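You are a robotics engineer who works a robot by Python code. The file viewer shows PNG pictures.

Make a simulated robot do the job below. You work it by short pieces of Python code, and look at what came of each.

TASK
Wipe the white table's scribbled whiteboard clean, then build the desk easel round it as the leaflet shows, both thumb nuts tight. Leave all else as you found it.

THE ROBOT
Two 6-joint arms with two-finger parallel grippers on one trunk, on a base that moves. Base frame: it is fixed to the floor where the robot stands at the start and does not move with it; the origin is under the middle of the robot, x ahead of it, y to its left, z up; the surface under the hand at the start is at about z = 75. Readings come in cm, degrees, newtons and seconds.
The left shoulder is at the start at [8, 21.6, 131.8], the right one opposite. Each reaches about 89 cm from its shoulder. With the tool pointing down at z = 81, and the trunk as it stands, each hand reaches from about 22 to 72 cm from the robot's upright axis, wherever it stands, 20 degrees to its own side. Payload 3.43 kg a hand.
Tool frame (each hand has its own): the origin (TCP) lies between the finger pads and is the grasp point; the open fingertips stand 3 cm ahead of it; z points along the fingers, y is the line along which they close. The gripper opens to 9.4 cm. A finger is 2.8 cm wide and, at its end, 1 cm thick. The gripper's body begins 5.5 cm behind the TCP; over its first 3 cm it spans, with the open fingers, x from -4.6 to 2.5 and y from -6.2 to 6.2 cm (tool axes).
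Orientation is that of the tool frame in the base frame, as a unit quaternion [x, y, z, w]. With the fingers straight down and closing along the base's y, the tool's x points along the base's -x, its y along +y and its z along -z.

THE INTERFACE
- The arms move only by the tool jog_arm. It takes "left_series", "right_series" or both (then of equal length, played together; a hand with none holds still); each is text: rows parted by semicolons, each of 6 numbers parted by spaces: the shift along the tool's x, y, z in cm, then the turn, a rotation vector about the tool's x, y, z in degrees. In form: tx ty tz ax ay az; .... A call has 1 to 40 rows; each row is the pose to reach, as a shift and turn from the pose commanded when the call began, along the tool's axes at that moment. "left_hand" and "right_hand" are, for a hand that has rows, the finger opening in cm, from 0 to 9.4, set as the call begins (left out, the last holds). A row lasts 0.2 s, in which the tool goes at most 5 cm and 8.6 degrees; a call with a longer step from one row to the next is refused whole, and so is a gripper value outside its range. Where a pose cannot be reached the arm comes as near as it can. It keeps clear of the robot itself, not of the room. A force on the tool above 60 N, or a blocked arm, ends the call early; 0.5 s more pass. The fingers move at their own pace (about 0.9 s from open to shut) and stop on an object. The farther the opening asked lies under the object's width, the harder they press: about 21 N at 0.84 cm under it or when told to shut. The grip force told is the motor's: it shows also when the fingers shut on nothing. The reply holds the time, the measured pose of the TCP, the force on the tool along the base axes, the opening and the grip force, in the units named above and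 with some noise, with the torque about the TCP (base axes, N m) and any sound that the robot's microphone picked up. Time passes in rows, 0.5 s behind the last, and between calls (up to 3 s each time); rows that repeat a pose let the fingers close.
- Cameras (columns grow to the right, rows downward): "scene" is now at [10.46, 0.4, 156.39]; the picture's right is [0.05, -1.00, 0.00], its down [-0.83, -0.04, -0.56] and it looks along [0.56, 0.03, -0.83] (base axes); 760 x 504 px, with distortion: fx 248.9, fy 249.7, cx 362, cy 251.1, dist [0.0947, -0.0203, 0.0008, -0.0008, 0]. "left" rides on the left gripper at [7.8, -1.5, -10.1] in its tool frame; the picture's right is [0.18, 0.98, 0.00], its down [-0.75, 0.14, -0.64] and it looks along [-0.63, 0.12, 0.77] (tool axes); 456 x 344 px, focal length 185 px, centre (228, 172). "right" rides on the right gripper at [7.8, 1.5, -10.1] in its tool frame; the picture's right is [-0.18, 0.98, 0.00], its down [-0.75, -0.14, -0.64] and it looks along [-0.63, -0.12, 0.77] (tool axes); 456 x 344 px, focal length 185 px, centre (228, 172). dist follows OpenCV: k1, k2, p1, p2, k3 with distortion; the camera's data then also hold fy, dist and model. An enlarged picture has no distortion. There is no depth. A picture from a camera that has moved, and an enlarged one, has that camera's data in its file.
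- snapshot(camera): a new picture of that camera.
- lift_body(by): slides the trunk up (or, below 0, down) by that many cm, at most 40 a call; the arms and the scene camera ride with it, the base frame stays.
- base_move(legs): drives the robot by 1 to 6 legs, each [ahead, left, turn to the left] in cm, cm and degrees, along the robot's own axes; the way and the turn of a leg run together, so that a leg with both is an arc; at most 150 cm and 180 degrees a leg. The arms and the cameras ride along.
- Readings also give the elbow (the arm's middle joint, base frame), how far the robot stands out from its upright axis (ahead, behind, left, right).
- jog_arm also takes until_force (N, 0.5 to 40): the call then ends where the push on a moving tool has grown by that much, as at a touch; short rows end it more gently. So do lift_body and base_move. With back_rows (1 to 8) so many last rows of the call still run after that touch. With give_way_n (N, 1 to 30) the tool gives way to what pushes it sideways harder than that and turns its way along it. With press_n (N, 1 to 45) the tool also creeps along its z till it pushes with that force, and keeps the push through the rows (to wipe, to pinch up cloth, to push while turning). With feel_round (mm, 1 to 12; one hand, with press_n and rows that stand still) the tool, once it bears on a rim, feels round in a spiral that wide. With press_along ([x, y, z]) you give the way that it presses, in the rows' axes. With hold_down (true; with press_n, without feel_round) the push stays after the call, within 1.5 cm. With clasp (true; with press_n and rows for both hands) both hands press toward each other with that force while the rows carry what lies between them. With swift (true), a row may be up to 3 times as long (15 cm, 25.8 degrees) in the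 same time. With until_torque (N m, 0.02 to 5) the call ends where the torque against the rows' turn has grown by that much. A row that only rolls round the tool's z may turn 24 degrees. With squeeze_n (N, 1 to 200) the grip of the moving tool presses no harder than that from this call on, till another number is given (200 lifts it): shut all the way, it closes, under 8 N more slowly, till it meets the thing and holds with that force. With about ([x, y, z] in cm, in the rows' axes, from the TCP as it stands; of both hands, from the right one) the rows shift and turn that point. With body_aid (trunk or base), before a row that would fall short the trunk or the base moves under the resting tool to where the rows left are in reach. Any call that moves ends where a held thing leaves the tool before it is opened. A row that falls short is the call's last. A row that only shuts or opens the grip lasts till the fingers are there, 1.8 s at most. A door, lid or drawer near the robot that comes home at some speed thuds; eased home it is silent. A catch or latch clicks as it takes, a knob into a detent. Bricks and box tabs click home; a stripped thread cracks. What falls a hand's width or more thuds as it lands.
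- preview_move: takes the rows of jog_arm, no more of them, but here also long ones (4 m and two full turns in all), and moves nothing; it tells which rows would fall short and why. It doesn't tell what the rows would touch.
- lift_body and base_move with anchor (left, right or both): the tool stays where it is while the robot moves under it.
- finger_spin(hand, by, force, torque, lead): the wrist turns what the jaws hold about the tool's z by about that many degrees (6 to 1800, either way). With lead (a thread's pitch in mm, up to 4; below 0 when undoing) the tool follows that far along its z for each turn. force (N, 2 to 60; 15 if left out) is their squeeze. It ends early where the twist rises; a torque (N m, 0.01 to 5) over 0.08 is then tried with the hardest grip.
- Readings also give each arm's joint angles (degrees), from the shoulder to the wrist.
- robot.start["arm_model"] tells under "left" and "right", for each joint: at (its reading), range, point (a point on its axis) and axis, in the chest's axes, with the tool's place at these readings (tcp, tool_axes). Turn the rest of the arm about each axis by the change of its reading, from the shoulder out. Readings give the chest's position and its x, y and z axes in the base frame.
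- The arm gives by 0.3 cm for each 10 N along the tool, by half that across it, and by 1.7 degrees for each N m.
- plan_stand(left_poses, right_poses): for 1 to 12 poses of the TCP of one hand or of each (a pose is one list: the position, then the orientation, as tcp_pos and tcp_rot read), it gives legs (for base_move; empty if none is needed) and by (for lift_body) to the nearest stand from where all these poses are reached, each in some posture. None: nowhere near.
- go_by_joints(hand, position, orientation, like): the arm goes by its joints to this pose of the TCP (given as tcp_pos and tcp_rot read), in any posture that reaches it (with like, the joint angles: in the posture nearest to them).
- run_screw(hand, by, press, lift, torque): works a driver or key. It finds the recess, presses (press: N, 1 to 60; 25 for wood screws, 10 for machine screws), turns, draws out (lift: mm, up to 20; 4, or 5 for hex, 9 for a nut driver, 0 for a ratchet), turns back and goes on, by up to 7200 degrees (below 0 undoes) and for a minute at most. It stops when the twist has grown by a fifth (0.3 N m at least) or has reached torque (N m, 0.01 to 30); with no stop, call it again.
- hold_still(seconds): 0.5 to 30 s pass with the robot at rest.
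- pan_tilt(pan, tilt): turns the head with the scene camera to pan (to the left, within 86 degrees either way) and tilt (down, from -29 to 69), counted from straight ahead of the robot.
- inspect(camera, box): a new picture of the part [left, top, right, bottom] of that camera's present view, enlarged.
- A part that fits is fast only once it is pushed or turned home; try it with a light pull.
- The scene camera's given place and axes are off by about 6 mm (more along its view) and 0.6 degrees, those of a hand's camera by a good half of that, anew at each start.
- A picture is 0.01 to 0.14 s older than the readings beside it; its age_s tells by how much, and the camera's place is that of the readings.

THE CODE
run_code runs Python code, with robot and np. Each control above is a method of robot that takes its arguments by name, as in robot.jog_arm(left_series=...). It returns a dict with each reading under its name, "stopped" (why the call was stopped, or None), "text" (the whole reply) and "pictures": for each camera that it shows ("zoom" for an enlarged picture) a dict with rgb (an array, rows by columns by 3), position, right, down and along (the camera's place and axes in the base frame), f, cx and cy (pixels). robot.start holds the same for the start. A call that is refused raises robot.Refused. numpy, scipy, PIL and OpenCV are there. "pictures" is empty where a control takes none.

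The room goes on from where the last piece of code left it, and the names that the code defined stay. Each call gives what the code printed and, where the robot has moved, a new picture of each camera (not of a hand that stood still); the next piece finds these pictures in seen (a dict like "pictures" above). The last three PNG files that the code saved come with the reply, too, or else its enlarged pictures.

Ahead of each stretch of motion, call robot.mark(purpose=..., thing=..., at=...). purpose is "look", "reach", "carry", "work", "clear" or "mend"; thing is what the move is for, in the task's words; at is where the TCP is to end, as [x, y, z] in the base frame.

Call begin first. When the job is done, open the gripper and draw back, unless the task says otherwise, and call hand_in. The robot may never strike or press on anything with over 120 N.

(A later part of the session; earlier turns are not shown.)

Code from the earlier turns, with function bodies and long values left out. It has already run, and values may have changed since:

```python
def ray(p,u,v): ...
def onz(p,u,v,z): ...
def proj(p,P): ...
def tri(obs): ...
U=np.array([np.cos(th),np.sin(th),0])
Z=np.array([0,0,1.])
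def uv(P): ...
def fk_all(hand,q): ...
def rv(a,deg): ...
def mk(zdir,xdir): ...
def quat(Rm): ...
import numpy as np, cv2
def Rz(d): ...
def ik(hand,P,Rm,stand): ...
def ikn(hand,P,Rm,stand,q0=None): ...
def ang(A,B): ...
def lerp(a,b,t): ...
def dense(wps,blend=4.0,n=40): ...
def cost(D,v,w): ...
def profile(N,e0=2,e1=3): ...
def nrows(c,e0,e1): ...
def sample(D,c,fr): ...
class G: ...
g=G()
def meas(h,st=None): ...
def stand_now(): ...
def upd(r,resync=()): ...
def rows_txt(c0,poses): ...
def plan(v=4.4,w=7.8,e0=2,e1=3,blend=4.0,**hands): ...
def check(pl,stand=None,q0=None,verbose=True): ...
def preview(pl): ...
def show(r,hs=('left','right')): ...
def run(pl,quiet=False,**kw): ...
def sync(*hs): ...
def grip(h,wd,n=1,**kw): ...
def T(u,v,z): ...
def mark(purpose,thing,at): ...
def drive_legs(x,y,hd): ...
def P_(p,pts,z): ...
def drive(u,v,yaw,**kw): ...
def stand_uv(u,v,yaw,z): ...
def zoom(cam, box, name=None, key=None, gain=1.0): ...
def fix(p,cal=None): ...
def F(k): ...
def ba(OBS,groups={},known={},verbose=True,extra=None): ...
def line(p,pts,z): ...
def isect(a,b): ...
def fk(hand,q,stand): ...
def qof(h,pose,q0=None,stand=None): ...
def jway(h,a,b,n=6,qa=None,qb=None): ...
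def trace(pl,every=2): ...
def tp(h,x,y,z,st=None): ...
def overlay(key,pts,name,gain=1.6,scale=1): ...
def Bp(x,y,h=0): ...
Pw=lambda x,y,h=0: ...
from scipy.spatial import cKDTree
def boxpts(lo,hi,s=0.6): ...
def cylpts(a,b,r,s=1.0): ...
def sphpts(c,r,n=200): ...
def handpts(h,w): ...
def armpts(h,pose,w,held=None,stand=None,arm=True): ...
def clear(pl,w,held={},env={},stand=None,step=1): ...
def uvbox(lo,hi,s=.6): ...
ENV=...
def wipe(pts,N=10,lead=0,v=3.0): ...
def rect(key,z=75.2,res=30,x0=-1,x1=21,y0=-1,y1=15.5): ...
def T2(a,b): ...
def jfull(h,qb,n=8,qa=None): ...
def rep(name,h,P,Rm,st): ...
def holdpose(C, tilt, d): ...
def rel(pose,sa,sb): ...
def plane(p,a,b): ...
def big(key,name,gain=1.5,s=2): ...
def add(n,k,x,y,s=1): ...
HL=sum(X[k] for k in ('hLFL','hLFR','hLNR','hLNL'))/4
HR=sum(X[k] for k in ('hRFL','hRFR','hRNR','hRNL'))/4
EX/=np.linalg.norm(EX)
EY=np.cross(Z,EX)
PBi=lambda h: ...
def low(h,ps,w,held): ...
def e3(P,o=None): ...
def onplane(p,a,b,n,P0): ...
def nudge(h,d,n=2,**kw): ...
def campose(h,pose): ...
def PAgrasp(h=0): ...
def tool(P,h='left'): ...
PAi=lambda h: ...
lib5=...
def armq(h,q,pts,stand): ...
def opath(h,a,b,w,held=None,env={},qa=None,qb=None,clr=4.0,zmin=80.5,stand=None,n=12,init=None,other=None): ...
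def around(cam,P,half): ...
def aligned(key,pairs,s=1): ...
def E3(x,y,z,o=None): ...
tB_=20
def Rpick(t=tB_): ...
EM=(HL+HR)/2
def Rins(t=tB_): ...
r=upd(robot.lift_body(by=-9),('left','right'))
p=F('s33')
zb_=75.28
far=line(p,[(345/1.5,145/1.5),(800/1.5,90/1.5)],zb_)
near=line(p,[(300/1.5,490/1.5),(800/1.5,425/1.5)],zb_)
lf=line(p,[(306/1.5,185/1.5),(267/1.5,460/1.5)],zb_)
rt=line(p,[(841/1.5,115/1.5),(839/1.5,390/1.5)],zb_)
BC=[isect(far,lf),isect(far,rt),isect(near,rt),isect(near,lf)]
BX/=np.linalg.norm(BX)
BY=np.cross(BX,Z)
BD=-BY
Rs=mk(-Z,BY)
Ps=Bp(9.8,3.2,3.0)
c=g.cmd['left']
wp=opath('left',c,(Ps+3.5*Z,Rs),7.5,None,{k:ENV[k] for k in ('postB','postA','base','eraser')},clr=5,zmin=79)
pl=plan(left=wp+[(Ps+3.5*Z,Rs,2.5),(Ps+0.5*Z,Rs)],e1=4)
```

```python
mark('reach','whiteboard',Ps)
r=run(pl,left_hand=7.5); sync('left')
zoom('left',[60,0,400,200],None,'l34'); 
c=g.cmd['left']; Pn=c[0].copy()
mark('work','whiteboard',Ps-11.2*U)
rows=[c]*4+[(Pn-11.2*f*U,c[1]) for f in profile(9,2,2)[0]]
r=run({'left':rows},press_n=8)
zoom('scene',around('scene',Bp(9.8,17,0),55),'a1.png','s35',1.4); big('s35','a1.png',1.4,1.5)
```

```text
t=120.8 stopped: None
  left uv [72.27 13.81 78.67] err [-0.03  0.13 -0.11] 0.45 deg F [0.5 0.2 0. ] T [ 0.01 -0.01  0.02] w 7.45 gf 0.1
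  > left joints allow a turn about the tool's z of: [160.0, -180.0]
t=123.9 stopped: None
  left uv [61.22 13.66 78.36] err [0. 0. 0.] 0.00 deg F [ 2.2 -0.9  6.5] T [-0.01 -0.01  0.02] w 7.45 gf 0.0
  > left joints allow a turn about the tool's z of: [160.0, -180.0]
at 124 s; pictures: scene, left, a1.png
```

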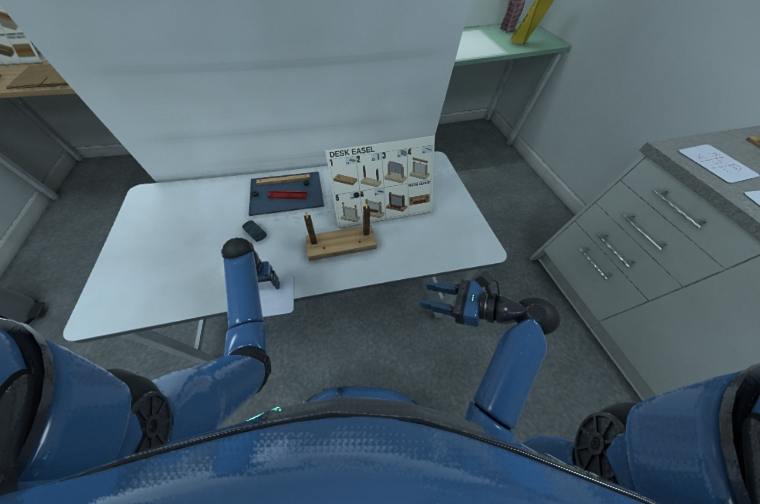

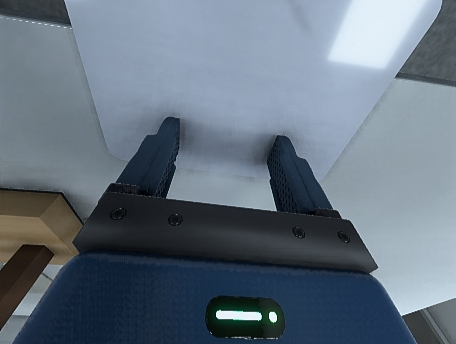

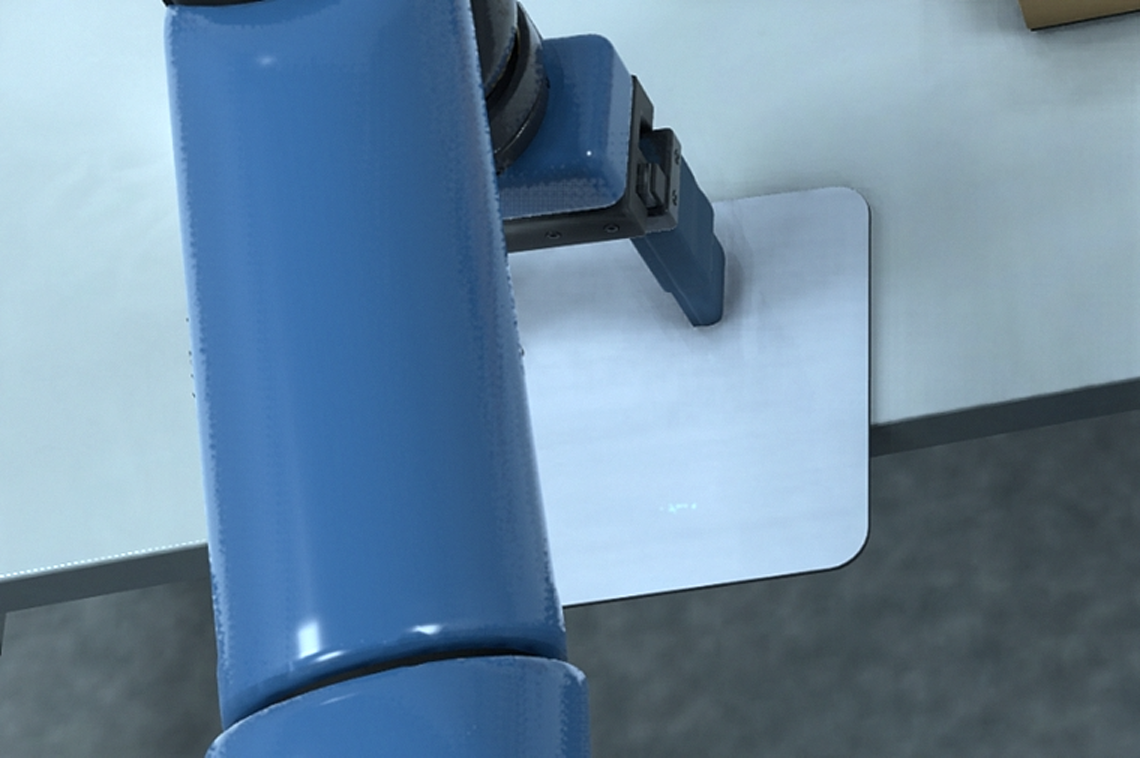

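```python
p=F('s35'); zb_=75.33
far=line(p,[(718/1.5,202/1.5),(825/1.5,187/1.5)],zb_); near=line(p,[(565/1.5,604/1.5),(830/1.5,567/1.5)],zb_); rt=line(p,[(868/1.5,215/1.5),(868/1.5,530/1.5)],zb_)
FR_,NR_=isect(far,rt),isect(near,rt); print(FR_,NR_,near[1],rt[1])
print('edge',[uv(onz(p,a/1.5,b/1.5,75.05)) for a,b in [(0,578),(872,427),(1138,377)]], 'bottom',uv(onplane(p,872/1.5,456/1.5,U,T(54.8,0,0))))
BY=T(*rt[1],0); BX=np.cross(Z,BY); BD=-BY; print(uv(BX),uv(BY))
B0=T(*NR_,zb_)-19.55*BX-14.15*BY
Rp=Rpick(); tip=Bp(9.8,14.15-3.55,-0.15); Pp=tip-3*Rp[:,2]
print('tip',uv(tip),'leading corner',uv(tip+1.4*Rp[:,0]),'near edge mid',uv(Bp(9.8,14.15)))
ENV['table']=uvbox([54.8,-30,72],[66,50,75.05],1.0)
ENV['board']=boxpts([0,0,-.3],[19.55,14.15,0])@np.stack([BX,BY,Z])+B0
c=g.cmd['left']; up=(c[0]+3.5*Z,c[1]); pre=(Pp-5.5*Rp[:,2],Rp)
qa=qof('left',up); qb=qof('left',pre,np.array([0,-29,0,75,42,52,61.])); print(qa,qb)
wp=opath('left',up,pre,4.0,None,{k:ENV[k] for k in ('table','board')},qa=qa,qb=qb,clr=3.0,zmin=0)
pl=plan(left=[up+(2.5,)]+wp+[pre],e1=4)
check(pl); trace(pl,1); clear(pl,{'left':4.0,'right':4.4},{},{k:ENV[k] for k in ('table','board')}); preview(pl)
```

```text
[64.03  3.71] [49.87  4.42] [-0.05 -1.  ] [-1.    0.05]
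edge [array([55.09, 32.13, 75.05]), array([54.71,  4.11, 75.05]), array([54.73, -4.84, 75.05])] bottom [54.8   4.65 72.61]
[-0.05 -1.    0.  ] [-1.    0.05  0.  ]
tip [53.91 13.98 75.18] leading corner [54.32 12.64 75.18] near edge mid [50.36 14.16 75.33]
[  21.07   11.71    0.     92.      0.01 -103.37   -9.76] [ -9.73 -26.62   0.    74.82  53.    56.05  53.46]
opath cost 1626 [-0. -0. -0.  0. -0.  0. -0. -0. -0. -0. -0. -0.]
left 21 rows; margin 15.2 at row 0; jump 10.3; elbow z min 96.8; end q [-10. -27.   0.  75.  53.  56.  53.]
left (61,14,80) (62,12,81) (63,10,79) (64,7,77) (64,5,76) (64,3,75) (64,1,74) (64,-0,74) (63,-1,74) (63,-2,74) (62,-2,74) (61,-2,74) (59,-1,74) (58,0,74) (56,2,74) (54,4,74) (52,6,74) (49,8,75) (48,10,75) (46,11,75) (46,11,75)
clearance {'left z': (69.31, 9), 'left table': (0.02, 15), 'left board': (0.02, 4)}
every row is in reach
at 124 s; pictures: scene
```

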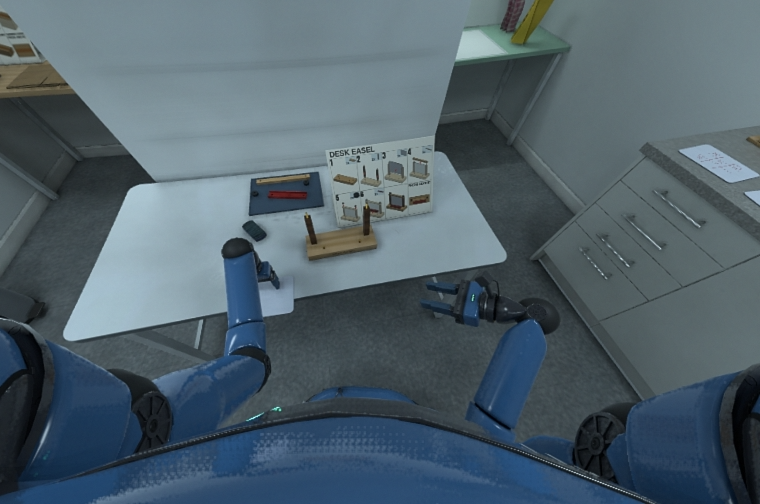

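```python
lib5b=lib5.replace("init=None,other=None):","init=None,other=None,u0=52):").replace("m=P@U>52; return p,Rm,d,(P[m,2].min() if m.any() else 200)","return p,Rm,d,zmin-np.minimum(zmin-P[:,2],P@U-u0).max()")
exec(lib5b); open('lib5.py','w').write(lib5b)
qb=qof('left',pre,np.array([-10,-27,0,75,-127,-56,-127.])); print(qb, qof('left',(Pp,Rp),qb))
wp=opath('left',up,pre,4.0,None,{k:ENV[k] for k in ('board',)},qa=qa,qb=qb,clr=2.5,zmin=78.5,u0=47.5,init=[0,-15,15,0,0,0]+[0]*6)
pl=plan(left=[up+(2.5,)]+wp+[pre],e1=4)
check(pl); trace(pl,1); clear(pl,{'left':4.0,'right':4.4},{},{k:ENV[k] for k in ('table','board')}); preview(pl)
tb=cKDTree(np.vstack([ENV['board'],ENV['table']])); print([round(float(tb.query(armpts('left',q,4.0))[0].min()),1) for q in pl['left']])
```

```text
[  -9.73  -26.62    0.     74.82 -127.    -56.05 -126.54] [   6.64  -20.91    0.     72.05 -143.24  -45.17 -117.78]
opath cost 329 [-24.  -6.   8.  -4. -25. -14.   7.   4.   5.  -3.  -2.  -3.]
left 34 rows; margin 3.9 at row 10; jump 5.4; elbow z min 96.8; end q [ -10.  -27.    0.   75. -127.  -56. -127.]
left (61,14,80) (61,14,82) (60,14,82) (59,14,82) (57,14,82) (56,14,82) (55,14,82) (54,14,82) (53,14,82) (52,14,82) (50,14,82) (49,14,82) (48,14,82) (47,14,81) (46,14,81) (45,14,81) (45,14,80) (44,14,80) (43,15,80) (43,15,79) (43,15,79) (43,15,79) (43,15,78) (43,15,78) (43,15,78) (43,15,77) (43,15,77) (44,14,77) (44,13,76) (45,13,76) (45,12,76) (45,12,75) (46,12,75) (46,11,75)
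clearance {'left z': (76.78, 0), 'left table': (1.73, 0), 'left board': (1.45, 0)}
left hand would fall short: row 26, 27, 28, 29, 30, 31, 32, 33, 34 (row 26: the arm would meet the robot's body; short by 0.2 cm and 173.0 degrees; another posture of the arm reaches the last pose; with body_aid the robot looks for a place from which the rows are in reach)
[1.4, 3.2, 3.1, 3.0, 2.9, 2.9, 2.9, 3.0, 3.0, 3.2, 3.6, 4.0, 3.8, 3.6, 3.4, 3.5, 2.4, 2.6, 3.6, 4.4, 4.5, 4.5, 4.3, 4.0, 3.6, 3.3, 3.1, 2.8, 2.5, 2.2, 2.0, 2.0, 2.1, 2.2]
at 124 s; pictures: scene
```

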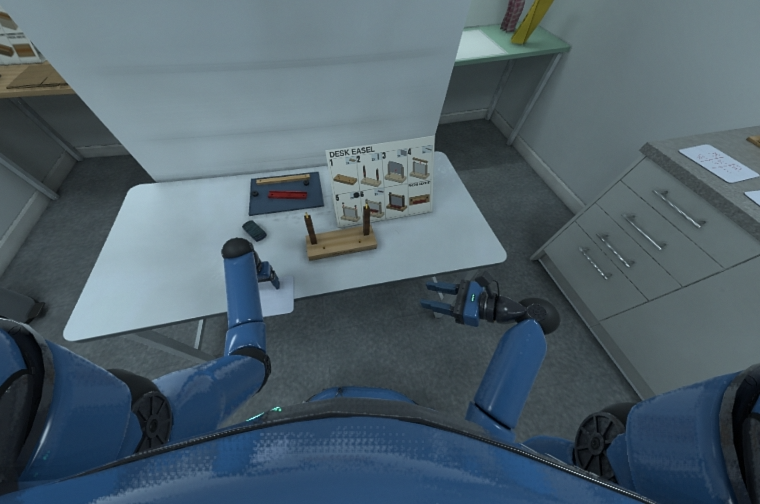

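```python
qb=qof('left',pre,np.array([0,-29,0,75,42,52,61.]))
wp=opath('left',up,pre,4.0,None,{k:ENV[k] for k in ('board',)},qa=qa,qb=qb,clr=2.5,zmin=78.5,u0=47.5,init=[0,-15,15,0,0,0]+[0]*6)
pl=plan(left=[up+(2.5,)]+wp+[pre],e1=4)
check(pl); trace(pl,1); clear(pl,{'left':4.0,'right':4.4},{},{k:ENV[k] for k in ('table','board')}); preview(pl)
print([round(float(tb.query(armpts('left',q,4.0))[0].min()),1) for q in pl['left']])
q=np.array(g.st['left_joint angles'])
for ps in pl['left']: q=qof('left',ps,q); print(q.round(0))
```

```text
opath cost 134 [ 22. -25.  37.  -4. -19.  -1.  -2.   5.  -0.   3.  -4.   2.]
left 21 rows; margin 13.3 at row 1; jump 11.7; elbow z min 96.8; end q [-10. -27.   0.  75.  53.  56.  53.]
left (61,14,80) (61,14,82) (60,13,82) (58,13,82) (57,13,82) (56,13,83) (54,12,83) (53,12,83) (51,11,83) (50,11,83) (48,11,83) (47,11,82) (46,11,82) (45,11,81) (45,11,80) (45,11,79) (45,12,77) (45,12,77) (46,12,76) (46,12,75) (46,11,75)
clearance {'left z': (76.79, 0), 'left table': (1.74, 0), 'left board': (1.46, 0)}
left hand would fall short: row 8, 9, 10, 11, 12, 13, 14, 15, 16, 17, 18, 19, 20, 21 (row 8: the arm would meet the robot's body; short by 0.4 cm and 2.0 degrees; another posture of the arm reaches the last pose; with body_aid the robot looks for a place from which the rows are in reach)
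[1.5, 3.3, 3.1, 3.1, 3.1, 3.2, 3.3, 3.3, 3.3, 3.1, 3.2, 3.3, 3.5, 3.6, 3.5, 3.1, 2.5, 2.2, 2.1, 2.1, 2.2]
[  21.   11.    0.   89.    0. -100.  -10.]
[  22.   10.    0.   94.    1. -102.   -8.]
[ 23.   5.   0. 100.   4. -97.  -4.]
[ 25.   0.   0. 105.   7. -93.  -0.]
[ 26.  -5.   0. 110.  10. -88.   3.]
[ 27. -10.   0. 114.  13. -81.   7.]
[ 28. -15.   0. 117.  15. -74.  10.]
[ 29. -20.   0. 119.  17. -66.  14.]
[ 29. -25.   0. 121.  19. -57.  17.]
[ 29. -30.   0. 121.  21. -47.  20.]
[ 28. -34.   0. 120.  23. -37.  23.]
[ 26. -38.   0. 118.  26. -26.  26.]
[ 23. -40.   0. 114.  29. -14.  28.]
[ 20. -40.   0. 110.  38.  -2.  26.]
[ 15. -40.   0. 104.  34.   9.  38.]
[ 10. -38.   0.  98.  38.  21.  40.]
[  4. -35.   0.  91.  43.  33.  44.]
[ -2. -32.   0.  85.  47.  42.  48.]
[ -6. -29.   0.  80.  50.  49.  50.]
[ -8. -28.   0.  77.  52.  54.  52.]
[-10. -27.   0.  75.  53.  56.  53.]
at 124 s; pictures: scene
```

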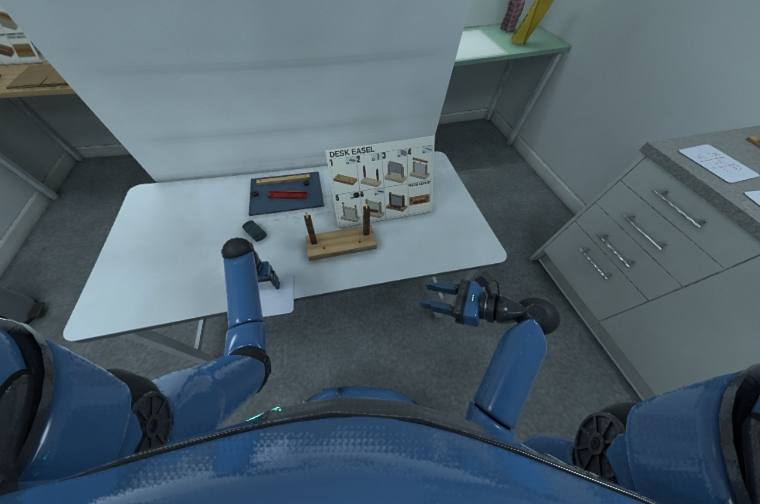

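```python
lib5c=lib5b.replace("            if pr is not None:","            sf=L1*np.sin(np.radians(q[1]+5.85)); ex=7.97+sf*np.cos(np.radians(q[0])); ey=21.56+sf*np.sin(np.radians(q[0]))\n            r+=[8*max(0,min(20.3-ey,16-ex))*(0<t<1)]\n            if pr is not None:")
exec(lib5c); open('lib5.py','w').write(lib5c)
wp=opath('left',up,pre,4.0,None,{k:ENV[k] for k in ('board',)},qa=qa,qb=qb,clr=2.5,zmin=78.5,u0=47.5,init=[0,-20,30,0,0,0]+[0]*6)
pl=plan(left=[up+(2.5,)]+wp+[pre],e1=4)
check(pl); trace(pl,1); clear(pl,{'left':4.0,'right':4.4},{},{k:ENV[k] for k in ('table','board')}); preview(pl)
print([round(float(tb.query(armpts('left',q,4.0))[0].min()),1) for q in pl['left']])
preview({'left':pl['left']+[(Pp-d*Rp[:,2],Rp) for d in (4,2,0)]})
```

```text
opath cost 163 [ -1. -24.  32. -17.  -3.  15.  -3.   5.   3.   0. -11.   4.]
left 22 rows; margin 13.5 at row 1; jump 11.2; elbow z min 96.8; end q [-10. -27.   0.  75.  53.  56.  53.]
left (61,14,80) (61,13,82) (60,11,82) (59,9,82) (58,7,82) (57,6,82) (56,4,82) (54,3,82) (53,3,82) (52,2,82) (51,2,82) (49,2,82) (48,3,82) (47,4,82) (45,5,81) (45,7,81) (44,8,80) (44,9,78) (45,10,77) (45,11,76) (46,11,76) (46,11,75)
clearance {'left z': (76.76, 0), 'left table': (1.71, 0), 'left board': (1.43, 0)}
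every row is in reach
[1.4, 3.3, 3.2, 3.1, 3.0, 2.9, 2.8, 2.7, 2.7, 2.9, 3.1, 3.2, 3.0, 2.9, 3.1, 3.2, 3.0, 2.6, 2.1, 1.9, 2.0, 2.2]
every row is in reach
at 124 s; pictures: scene
```

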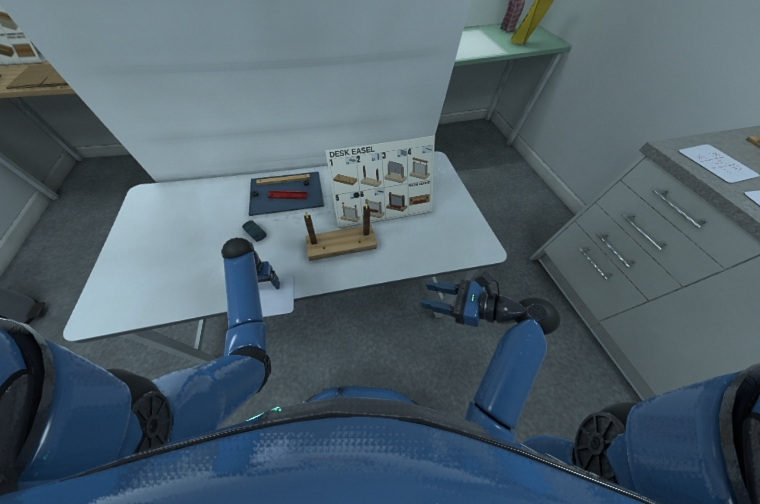

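```python
mark('reach','whiteboard',Pp)
r=run(pl,left_hand=4.0); print(r['left_joint angles']); sync('left')
zoom('scene',around('scene',Bp(9.8,14,0),55),None,'s36',1.4); big('s36','a1.png',1.4,1.5)
zoom('left',[130,20,330,210],None,'l36'); big('l36','a2.png',1.7)
```

```text
t=128.8 stopped: None
  left uv [45.49 11.6  74.82] err [-0.26  0.18 -0.36] 0.55 deg F [ 0.6 -0.3 -0.8] T [ 0.03 -0.02 -0.01] w 4.05 gf 0.0
  > left joints allow a turn about the tool's z of: [220.0, -120.0]
[-9.7, -26.7, 0.0, 74.7, 53.1, 55.7, 53.6]
at 129 s; pictures: scene, left, a1.png, a2.png
```

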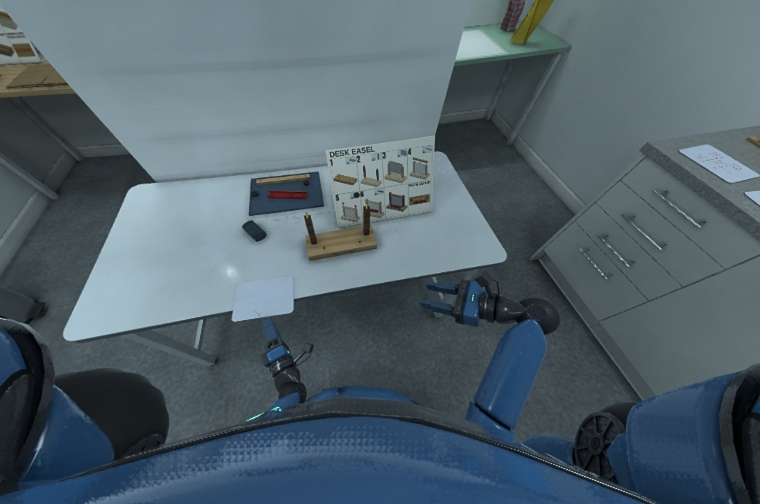

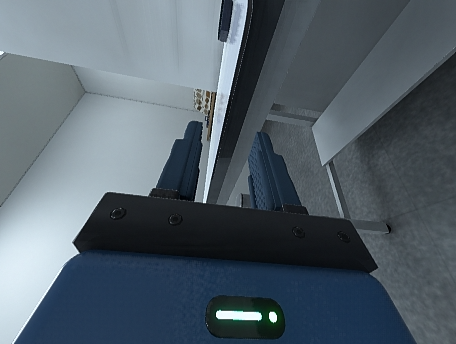

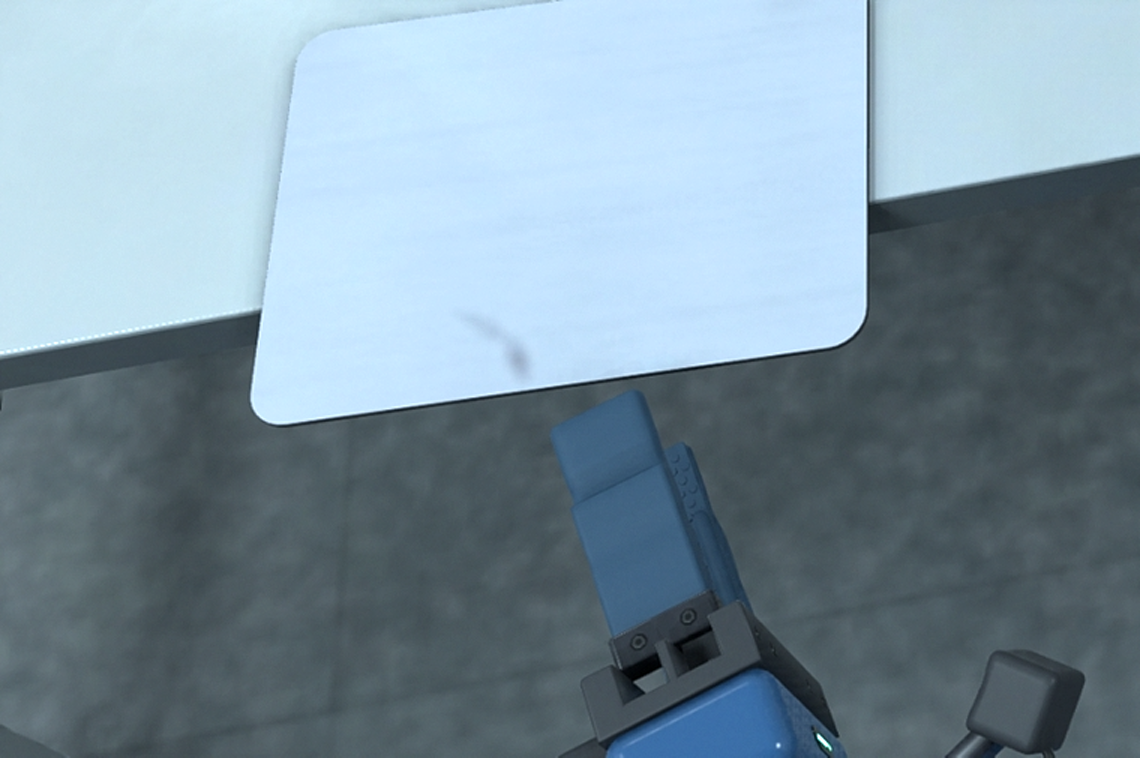

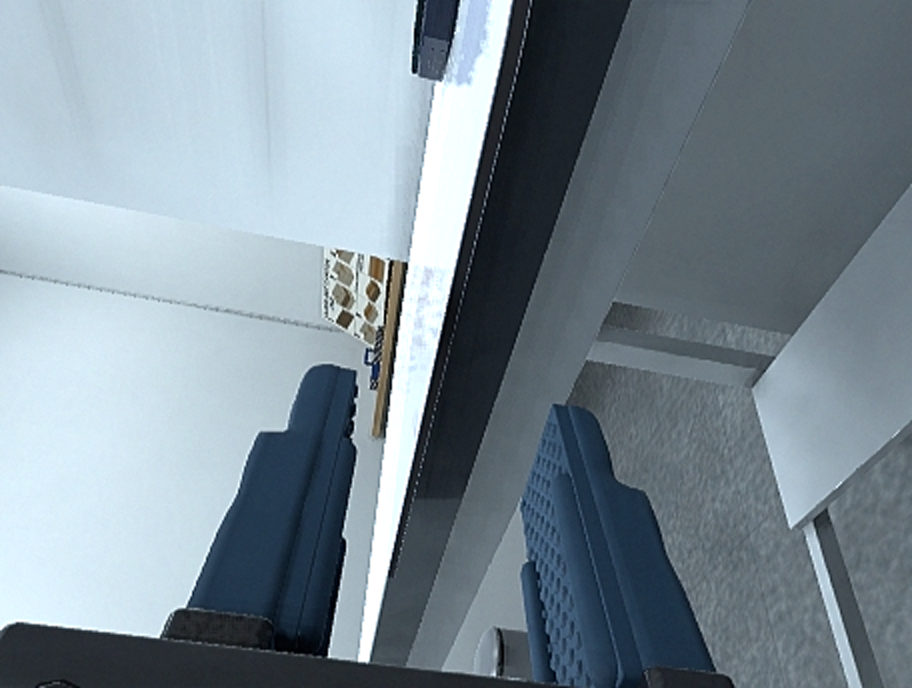

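```python
p=F('s36')
near=line(p,[(285/1.5,424/1.5),(830/1.5,346/1.5)],zb_); rt=line(p,[(867/1.5,0),(867/1.5,305/1.5)],zb_); lf=line(p,[(296/1.5,65/1.5),(251/1.5,395/1.5)],zb_)
NR_,NL_=isect(near,rt),isect(near,lf); print(NR_,NL_,np.linalg.norm(NR_-NL_),near[1],rt[1],lf[1])
BX=T(*near[1],0); BY=np.cross(BX,Z); BD=-BY; B0=T(*((NR_+NL_)/2),zb_)-9.775*BX-14.15*BY
p=F('l36'); Pn=Bp(0,14.15)
for nm,q in dict(top=[(513,0),(455,270),(400,525)],bot=[(531,0),(468,275),(407,530)]).items(): print(nm,[ (uv(P).round(2).tolist(),round(float(tool(P)[1]),2)) for P in [onplane(p,a/2,b/2,BY,Pn) for a,b in q]])
print('fingertip seen by scene',[uv(onz(F('s36'),a/1.5,b/1.5,74.82+2.7)) for a,b in [(550,431),(640,389)]],[uv(tp('left',x,-2.7,3)) for x in (-1.35,1.35)])
```

```text
[49.82  4.42] [50.81 23.91] 19.514016689803608 [-0.05 -1.  ] [-1.    0.05] [-1.    0.05]
top [([49.86, 5.08, 75.27], -0.47), ([50.08, 9.57, 75.25], -0.47), ([50.58, 19.3, 75.23], -0.47)]
bot [([49.85, 5.03, 75.02], -0.22), ([50.09, 9.63, 74.98], -0.19), ([50.59, 19.54, 74.97], -0.22)]
fingertip seen by scene [array([47.94, 13.73, 77.52]), array([48.74, 11.  , 77.52])] [array([47.99, 13.78, 77.49]), array([48.78, 11.19, 77.49])]
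at 129 s; pictures: none, as the robot has not moved
```

```python
Rp=Rpick(); tip=Bp(9.775,14.15-3.55,0); tip[2]=75.2; Pp=tip-3*Rp[:,2]; print(uv(tip+1.4*Rp[:,0]))
mark('reach','whiteboard',Pp)
r=run(plan(left=[(Pp,Rp)],v=2.2,e0=1,e1=2),left_hand=2.0)
r=grip('left',0); GW=meas('left')
zoom('scene',around('scene',Bp(9.8,9,0),55),None,'s37',1.4); big('s37','a1.png',1.4,1.5)
```

```text
[54.27 12.64 75.2 ]
t=130.1 stopped: None
  left uv [51.11 13.14 75.19] err [ 0.12  0.02 -0.01] 0.36 deg F [ 0.4  0.1 -0.2] T [0.   0.01 0.01] w 2.07 gf 0.1
  > left joints allow a turn about the tool's z of: [230.0, -110.0]
t=131.1 stopped: None
  left uv [51.11 13.13 75.15] err [ 0.12  0.01 -0.05] 0.56 deg F [0.2 0.4 0. ] T [-0.03 -0.02  0.03] w 0.73 gf 20.4
  > left joints allow a turn about the tool's z of: [230.0, -110.0]
at 131 s; pictures: scene, left, a1.png
```

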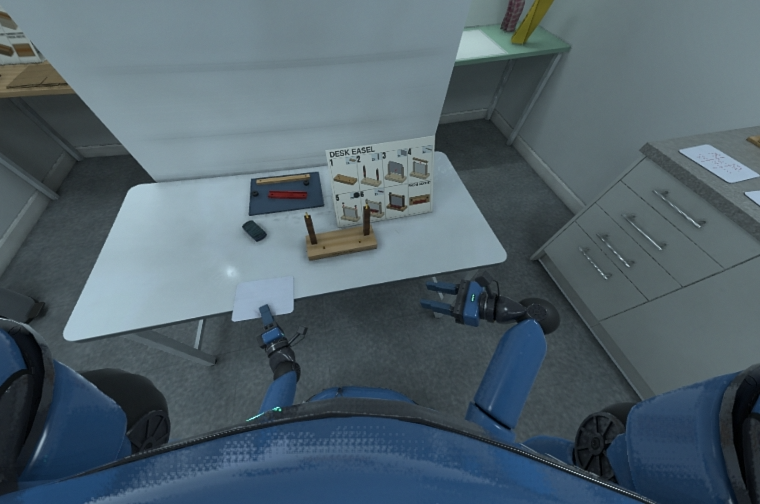

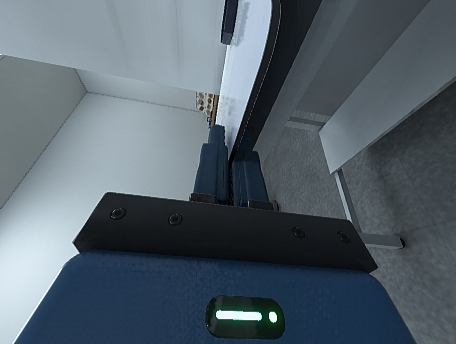

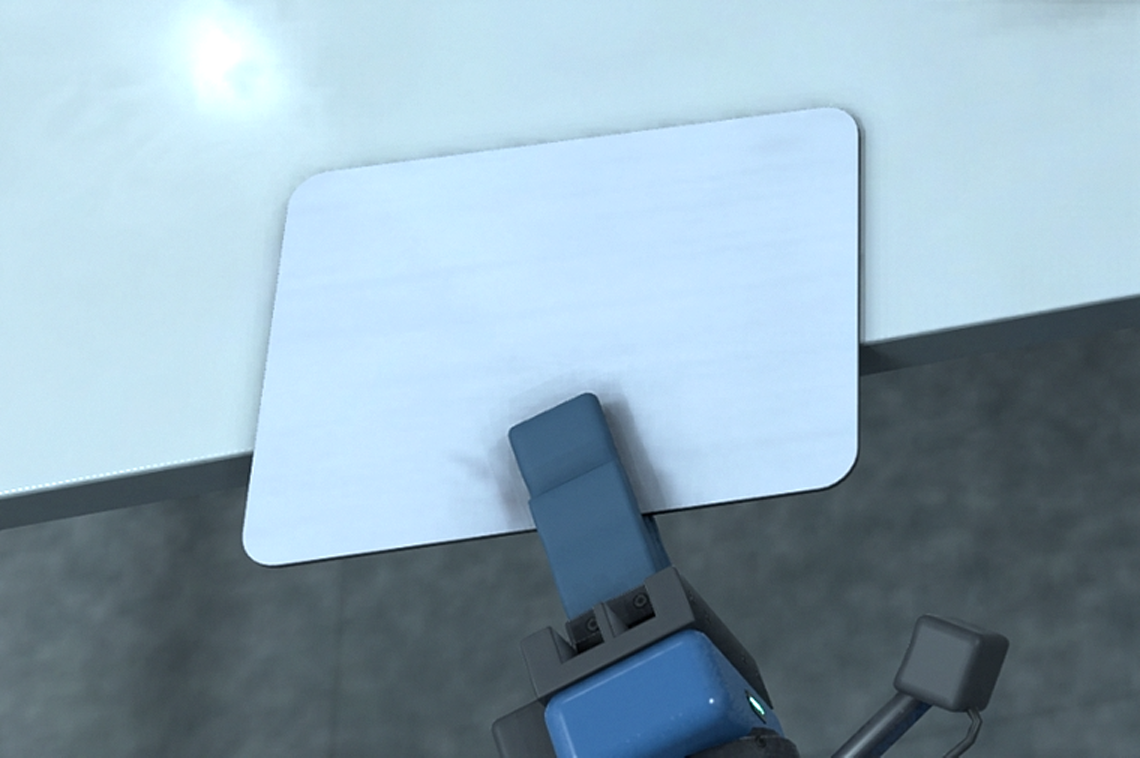

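```python
zoom('left',[185,115,285,210],None,'l37'); big('l37','a2.png',3.0)
```

```text
at 131 s; pictures: a2.png
```

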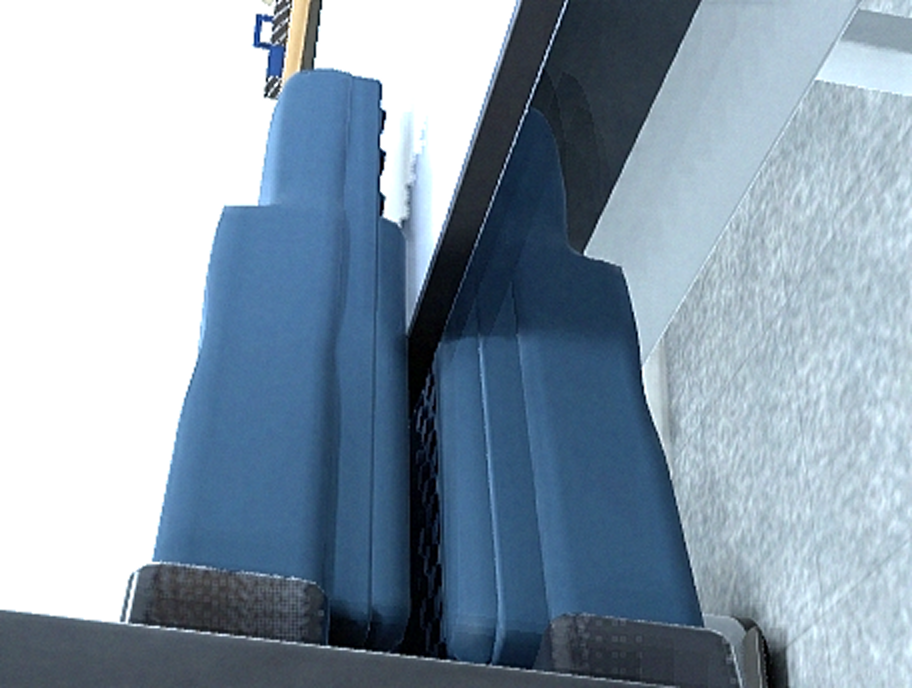

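```python
c=g.cmd['left']
mark('carry','whiteboard',c[0]+3*Z)
r=run(plan(left=[(c[0]+3*Z,c[1])],v=1.5,e0=1,e1=1))
zoom('left',[170,0,330,210],None,'l38'); big('l38','a2.png',2.0)
zoom('scene',around('scene',Bp(9.8,9,3),55),None,'s38',1.4); big('s38','a1.png',1.4,1.5)
```

```text
t=132.4 stopped: None
  left uv [51.11 12.89 78.24] err [ 0.07 -0.23  0.04] 0.47 deg F [-0.6 -0.4 -0.8] T [0.01 0.06 0.  ] w 0.73 gf 20.7
  > left joints allow a turn about the tool's z of: [220.0, -110.0]
at 132 s; pictures: scene, left, a2.png, a1.png
```

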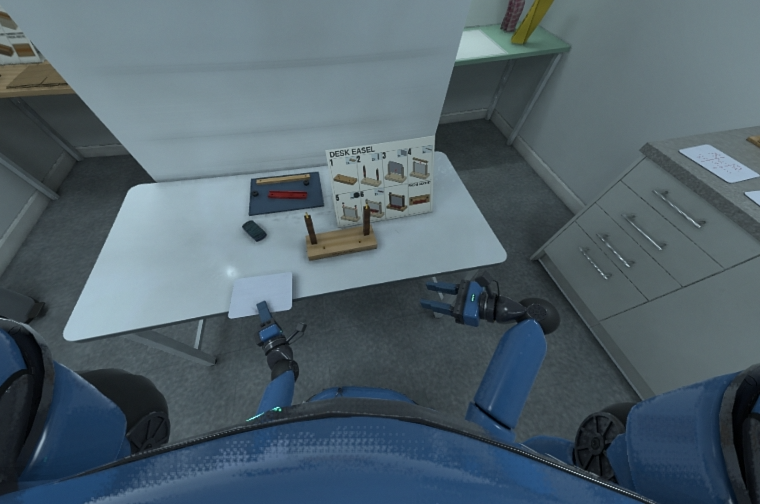

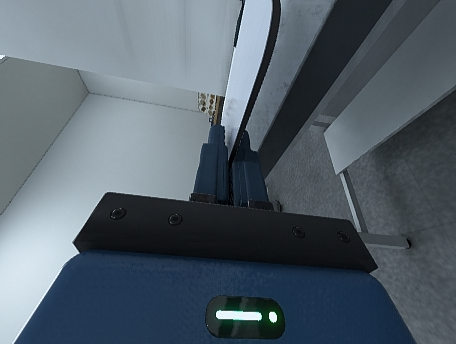

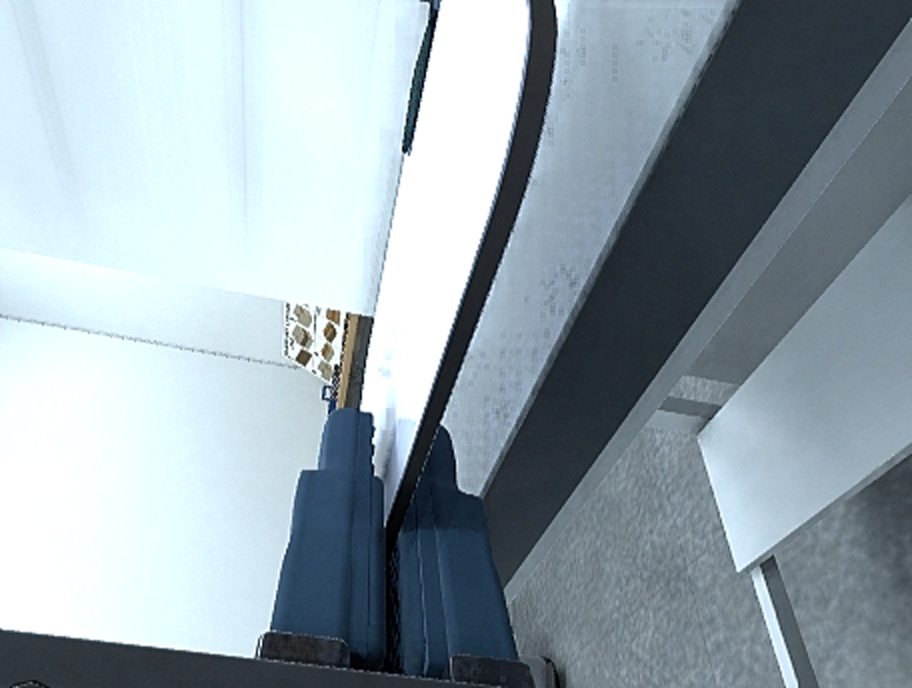

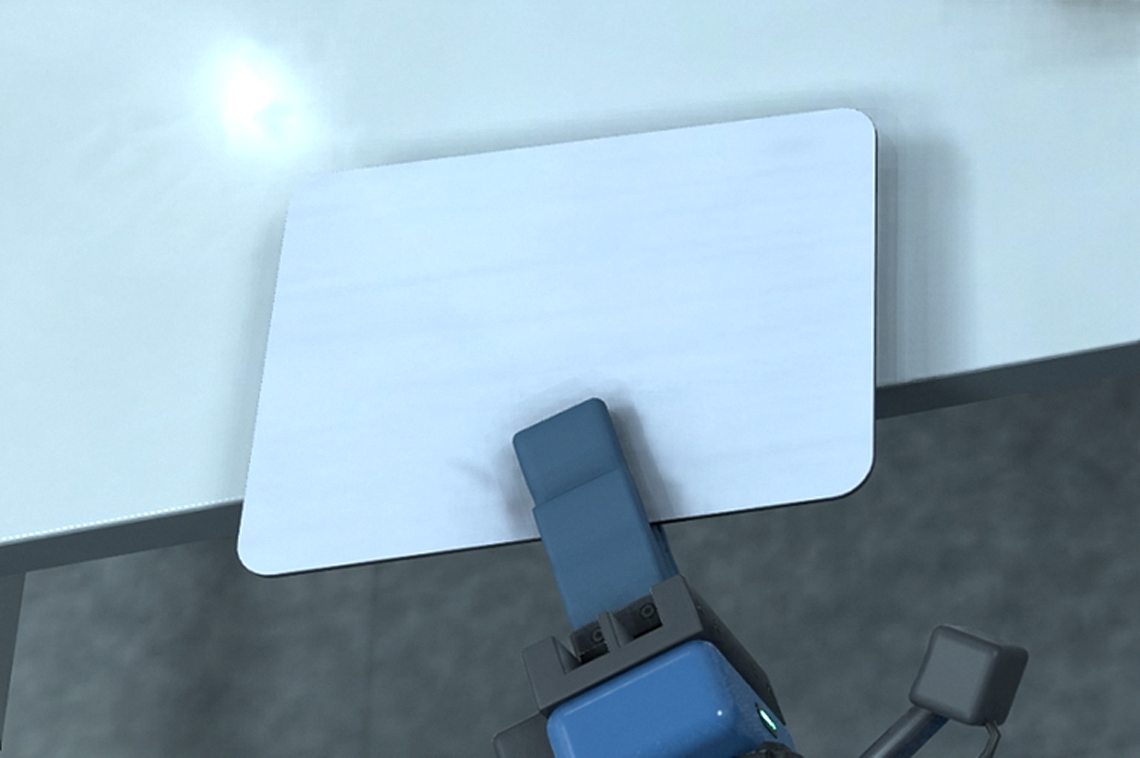

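```python
# board in the left tool's axes: origin = middle of the future bottom edge, ax = future right, az = future up
Rg=GW[1]; Pg=GW[0]
o_t=Rg.T@(Bp(9.775,0,0)-Pg); o_t[1]=0; az_t=Rg.T@BY; az_t[1]=0; az_t/=np.linalg.norm(az_t); ay_t=np.array([0,1.,0]); ax_t=np.cross(ay_t,az_t)
print(o_t,ax_t,ay_t,az_t,'white normal',Rg.T@Z)
Mb=np.stack([ax_t,ay_t,az_t],1)
boardT=boxpts([-9.775,-.15,0],[9.775,.15,14.15])@Mb.T+o_t
RWi=np.stack([EX,EY,Z],1)@Mb.T; PWi=lambda h: EM+h*Z-RWi@o_t    # h: bottom edge above the base
print(uv(PWi(0)),uv(RWi[:,2]),uv(RWi[:,0]))
S2h=stand_uv(38,-1,-30,150.6)
for hh in (0,14.8,18.5): rep('ins','left',PWi(hh),RWi,S2h)
clear({'left':[(PWi(0),RWi)]},{'left':0.7},{},{k:ENV[k] for k in ('postA','postB')},stand=S2h)
for P,hd,pt in [(T(64,-36,96),52,15),(T(67,-37,97),58,18),(T(68,-36,98),62,20)]:
    Rm=mk(Rz(hd)@U*np.cos(np.radians(pt))-Z*np.sin(np.radians(pt)),Z); cp=campose('right',(P,Rm))
    rep('look','right',P,Rm,S2h); print('   cam',uv(cp['position']),[proj(cp,q).round(0) for q in (HR+14.3*Z,HL+14.3*Z,HR+17*Z,HL+17*Z,HR,HL)])
cp=campose('left',(PWi(14.8),RWi)); print('own',[proj(cp,q).round(0) for q in (HR+14.3*Z-1.1*EX,HR+11*Z-1.1*EX,HL+14.3*Z)])
```

```text
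[ 3.73  0.   12.81] [-0.94  0.    0.35] [0. 1. 0.] [-0.35  0.   -0.94] white normal [-0. -1.  0.]
[ 75.56 -14.76  91.58] [ 0.   -0.35 -0.94] [-0.01  0.94 -0.35]
ins [(array([-17., -10.,   0., 100.,  14., -75., -44.]), 40, 'elb', array([ 54.,  16., 114.])), (array([ -17.,  -10.,    0.,  100., -166.,   75.,  136.]), -2, 'elb', array([ 54.,  16., 114.]))]
ins [(array([ -17.,   -7.,    0.,  125.,   14., -102.,  -37.]), 13, 'elb', array([ 55.,  14., 114.])), (array([ -17.,   -7.,    0.,  125., -166.,  102.,  143.]), -2, 'elb', array([ 55.,  14., 114.]))]
ins [(array([ -17.,   -5.,    0.,  129.,   14., -109.,  -36.]), 6, 'elb', array([ 56.,  13., 114.])), (array([ -17.,   -5.,    0.,  129., -166.,  109.,  144.]), -2, 'elb', array([ 56.,  13., 114.]))]
clearance {'left z': (88.28, 0), 'left postA': (7.93, 0), 'left postB': (2.33, 0)}
look [(array([  28.,    0.,    0.,   72.,   69., -103.,   67.]), 12, 'elb', array([ 36., -27., 114.])), (array([  28.,    0.,    0.,   72., -111.,  103., -113.]), 12, 'elb', array([ 36., -27., 114.]))]
   cam [ 60.42 -43.02 106.15] [array([251.,  86.]), array([172.,  53.]), array([249.,  65.]), array([166.,  37.]), array([256., 156.]), array([196., 114.])]
look [(array([  23.,    6.,    0.,   69.,   67., -104.,   69.]), 11, 'elb', array([ 39., -30., 115.])), (array([  23.,    6.,    0.,   69., -113.,  104., -111.]), 11, 'elb', array([ 39., -30., 115.]))]
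   cam [ 64.46 -43.9  107.54] [array([240.,  95.]), array([172.,  48.]), array([237.,  74.]), array([165.,  32.]), array([249., 159.]), array([196., 110.])]
look [(array([  20.,    7.,    0.,   71.,   65., -106.,   71.]), 9, 'elb', array([ 39., -30., 115.])), (array([  20.,    7.,    0.,   71., -115.,  106., -109.]), 9, 'elb', array([ 39., -30., 115.]))]
   cam [ 66.12 -42.73 108.78] [array([246., 104.]), array([181.,  47.]), array([244.,  85.]), array([174.,  31.]), array([252., 163.]), array([203., 108.])]
own [array([223., 124.]), array([224., 109.]), array([268., -94.])]
at 132 s; pictures: none, as the robot has not moved
```

```python
mark('carry','whiteboard',PWi(18.5))
print(g.st['trunk travel left (down, up)'])
r=upd(robot.lift_body(by=17.4),('left','right')); show(r); print(stand_now(),r['trunk travel left (down, up)'])
sn=stand_now(); S2h=stand_uv(38,-1,-30,sn[3])
lookR=(T(67,-37,97),mk(Rz(58)@U*np.cos(np.radians(18))-Z*np.sin(np.radians(18)),Z))
tL=rel((PWi(18.5),RWi),S2h,sn); tR=rel(lookR,S2h,sn); print(uv(tL[0]),uv(tR[0]))
c=g.cmd['left']
wp=opath('left',c,tL,0.7,boardT,{k:ENV[k] for k in ('postA','postB')},qb=[-17,-5,0,129,14,-109,-36],clr=6,zmin=82,other=armpts('right',tR,4.4))
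pl=plan(left=wp+[tL],right=[tR],e1=4)
check(pl); trace(pl); clear(pl,{'left':0.7,'right':4.4},{'left':boardT},ENV); preview(pl)
```

```text
[-66.2, 17.8]
t=135.1 stopped: None
  left uv [51.05 13.02 95.56] err [0. 0. 0.] 0.00 deg F [ 0.  -0.2 -0.6] T [0.   0.08 0.01] w 0.73 gf 20.8
  right uv [ 37.89 -36.16 114.51] err [0. 0. 0.] 0.00 deg F [-0.3 -0.4 -0.3] T [-0.01 -0.03 -0.03] w 4.45 gf 0.1
(3.31, -10.82, np.float64(-26.116636297971535), 150.38) [-83.6, 0.4]
[ 45.27 -13.24 110.08] [ 42.91 -36.96  97.  ]
opath cost 202 [  6. -20.  14.  -1.  11.  -8.  -3.   1.  -3.  -1.   4.   1.]
left 25 rows; margin 5.8 at row 24; jump 10.9; elbow z min 114.0; end q [ -17.   -4.    0.  130.   14. -109.  -35.]
right 25 rows; margin 9.1 at row 0; jump 3.1; elbow z min 114.0; end q [  23.    6.    0.   70.   67. -105.   69.]
left (51,12,96) (51,10,97) (50,7,98) (50,4,100) (49,1,101) (49,-2,103) (48,-4,104) (48,-6,105) (47,-8,106) (47,-10,107) (46,-11,108) (45,-13,109) (45,-13,110)
right (38,-36,114) (38,-36,113) (39,-36,111) (39,-36,110) (40,-36,108) (40,-37,107) (41,-37,105) (41,-37,103) (42,-37,102) (42,-37,100) (42,-37,99) (43,-37,97) (43,-37,97)
clearance {'hands': (11.03, 24), 'left z': (90.14, 7), 'right z': (999.0, 0)}
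every row is in reach
at 135 s; pictures: scene, right, left
```

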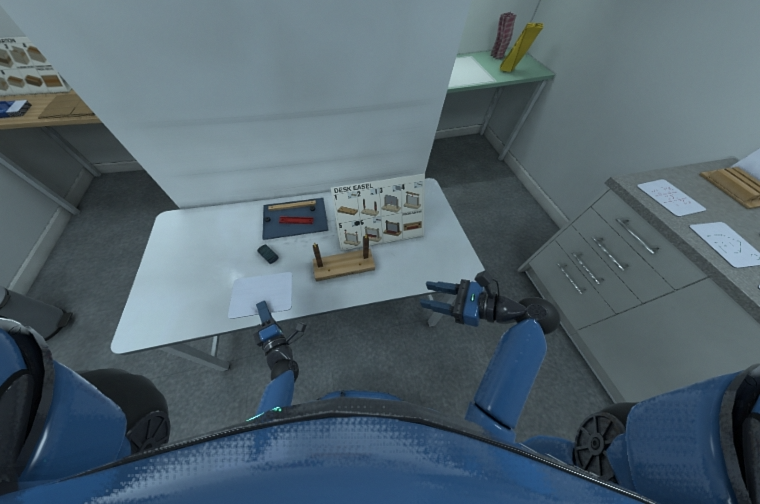

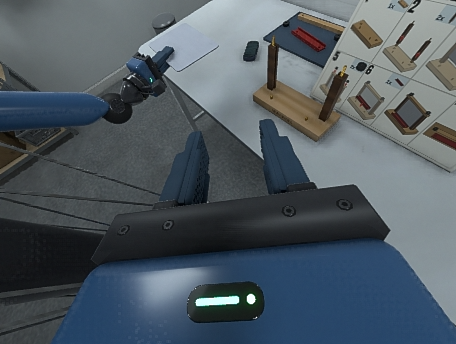

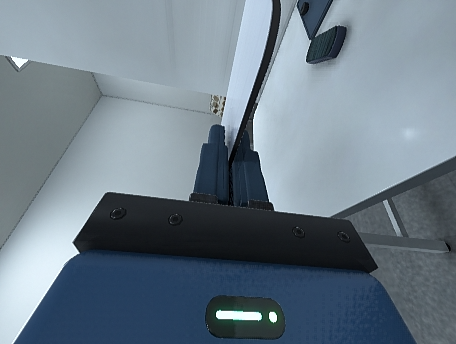

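```python
r=run(pl)
r=drive(38,-1,-30)
zoom('right',[130,0,320,143],None,'r39'); big('r39','a1.png',1.7)
zoom('left',[170,40,300,150],None,'l39'); big('l39','a2.png',1.9)
zoom('scene',around('scene',EM+17*Z,55),None,'s39',1.4); big('s39','a3.png',1.5,1.5)
```

```text
!! fell short left [ 6.93 13.88 -8.87] 110.1791016544545
!! fell short right [-3.07  1.29 11.01] 12.952864369414693
t=137.3 stopped: None
  left uv [ 49.29   1.74 101.21] err [ 6.93 13.88 -8.87] 110.18 deg F [ 0.1 -0.2 -1.4] T [0.03 0.04 0.04] w 0.73 gf 21.2
  right uv [ 39.64 -36.31 108.01] err [-3.07  1.29 11.01] 12.95 deg F [0.1 0.8 0.6] T [ 0.02  0.01 -0.03] w 4.45 gf 0.1
  > left hand out of reach, approached as far as the arm can: row 9 (row 9: the arm can't take that pose from this posture; short by 0.7 cm and 3.0 degrees)
  > left joints allow a turn about the tool's z of: [310.0, -210.0]
  > right joints allow a turn about the tool's z of: [70.0, -260.0]
leg [27.08, 20.61, -15.3] -> uv [39.21 -1.02  0.  ] yaw -29.6 chest [37.86, -8.77, 150.34]
t=140.6 stopped: None
  left uv [ 84.13  -1.3  101.15] err [0. 0. 0.] 0.00 deg F [ 0.   0.1 -1.3] T [ 0.01  0.03 -0.01] w 0.73 gf 21.5
  right uv [ 65.14 -35.42 108.03] err [0. 0. 0.] 0.00 deg F [ 0.8 -0.4  0.4] T [-0.02 -0.01 -0.05] w 4.45 gf 0.1
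at 141 s; pictures: scene, right, left, a1.png, a2.png, a3.png
```

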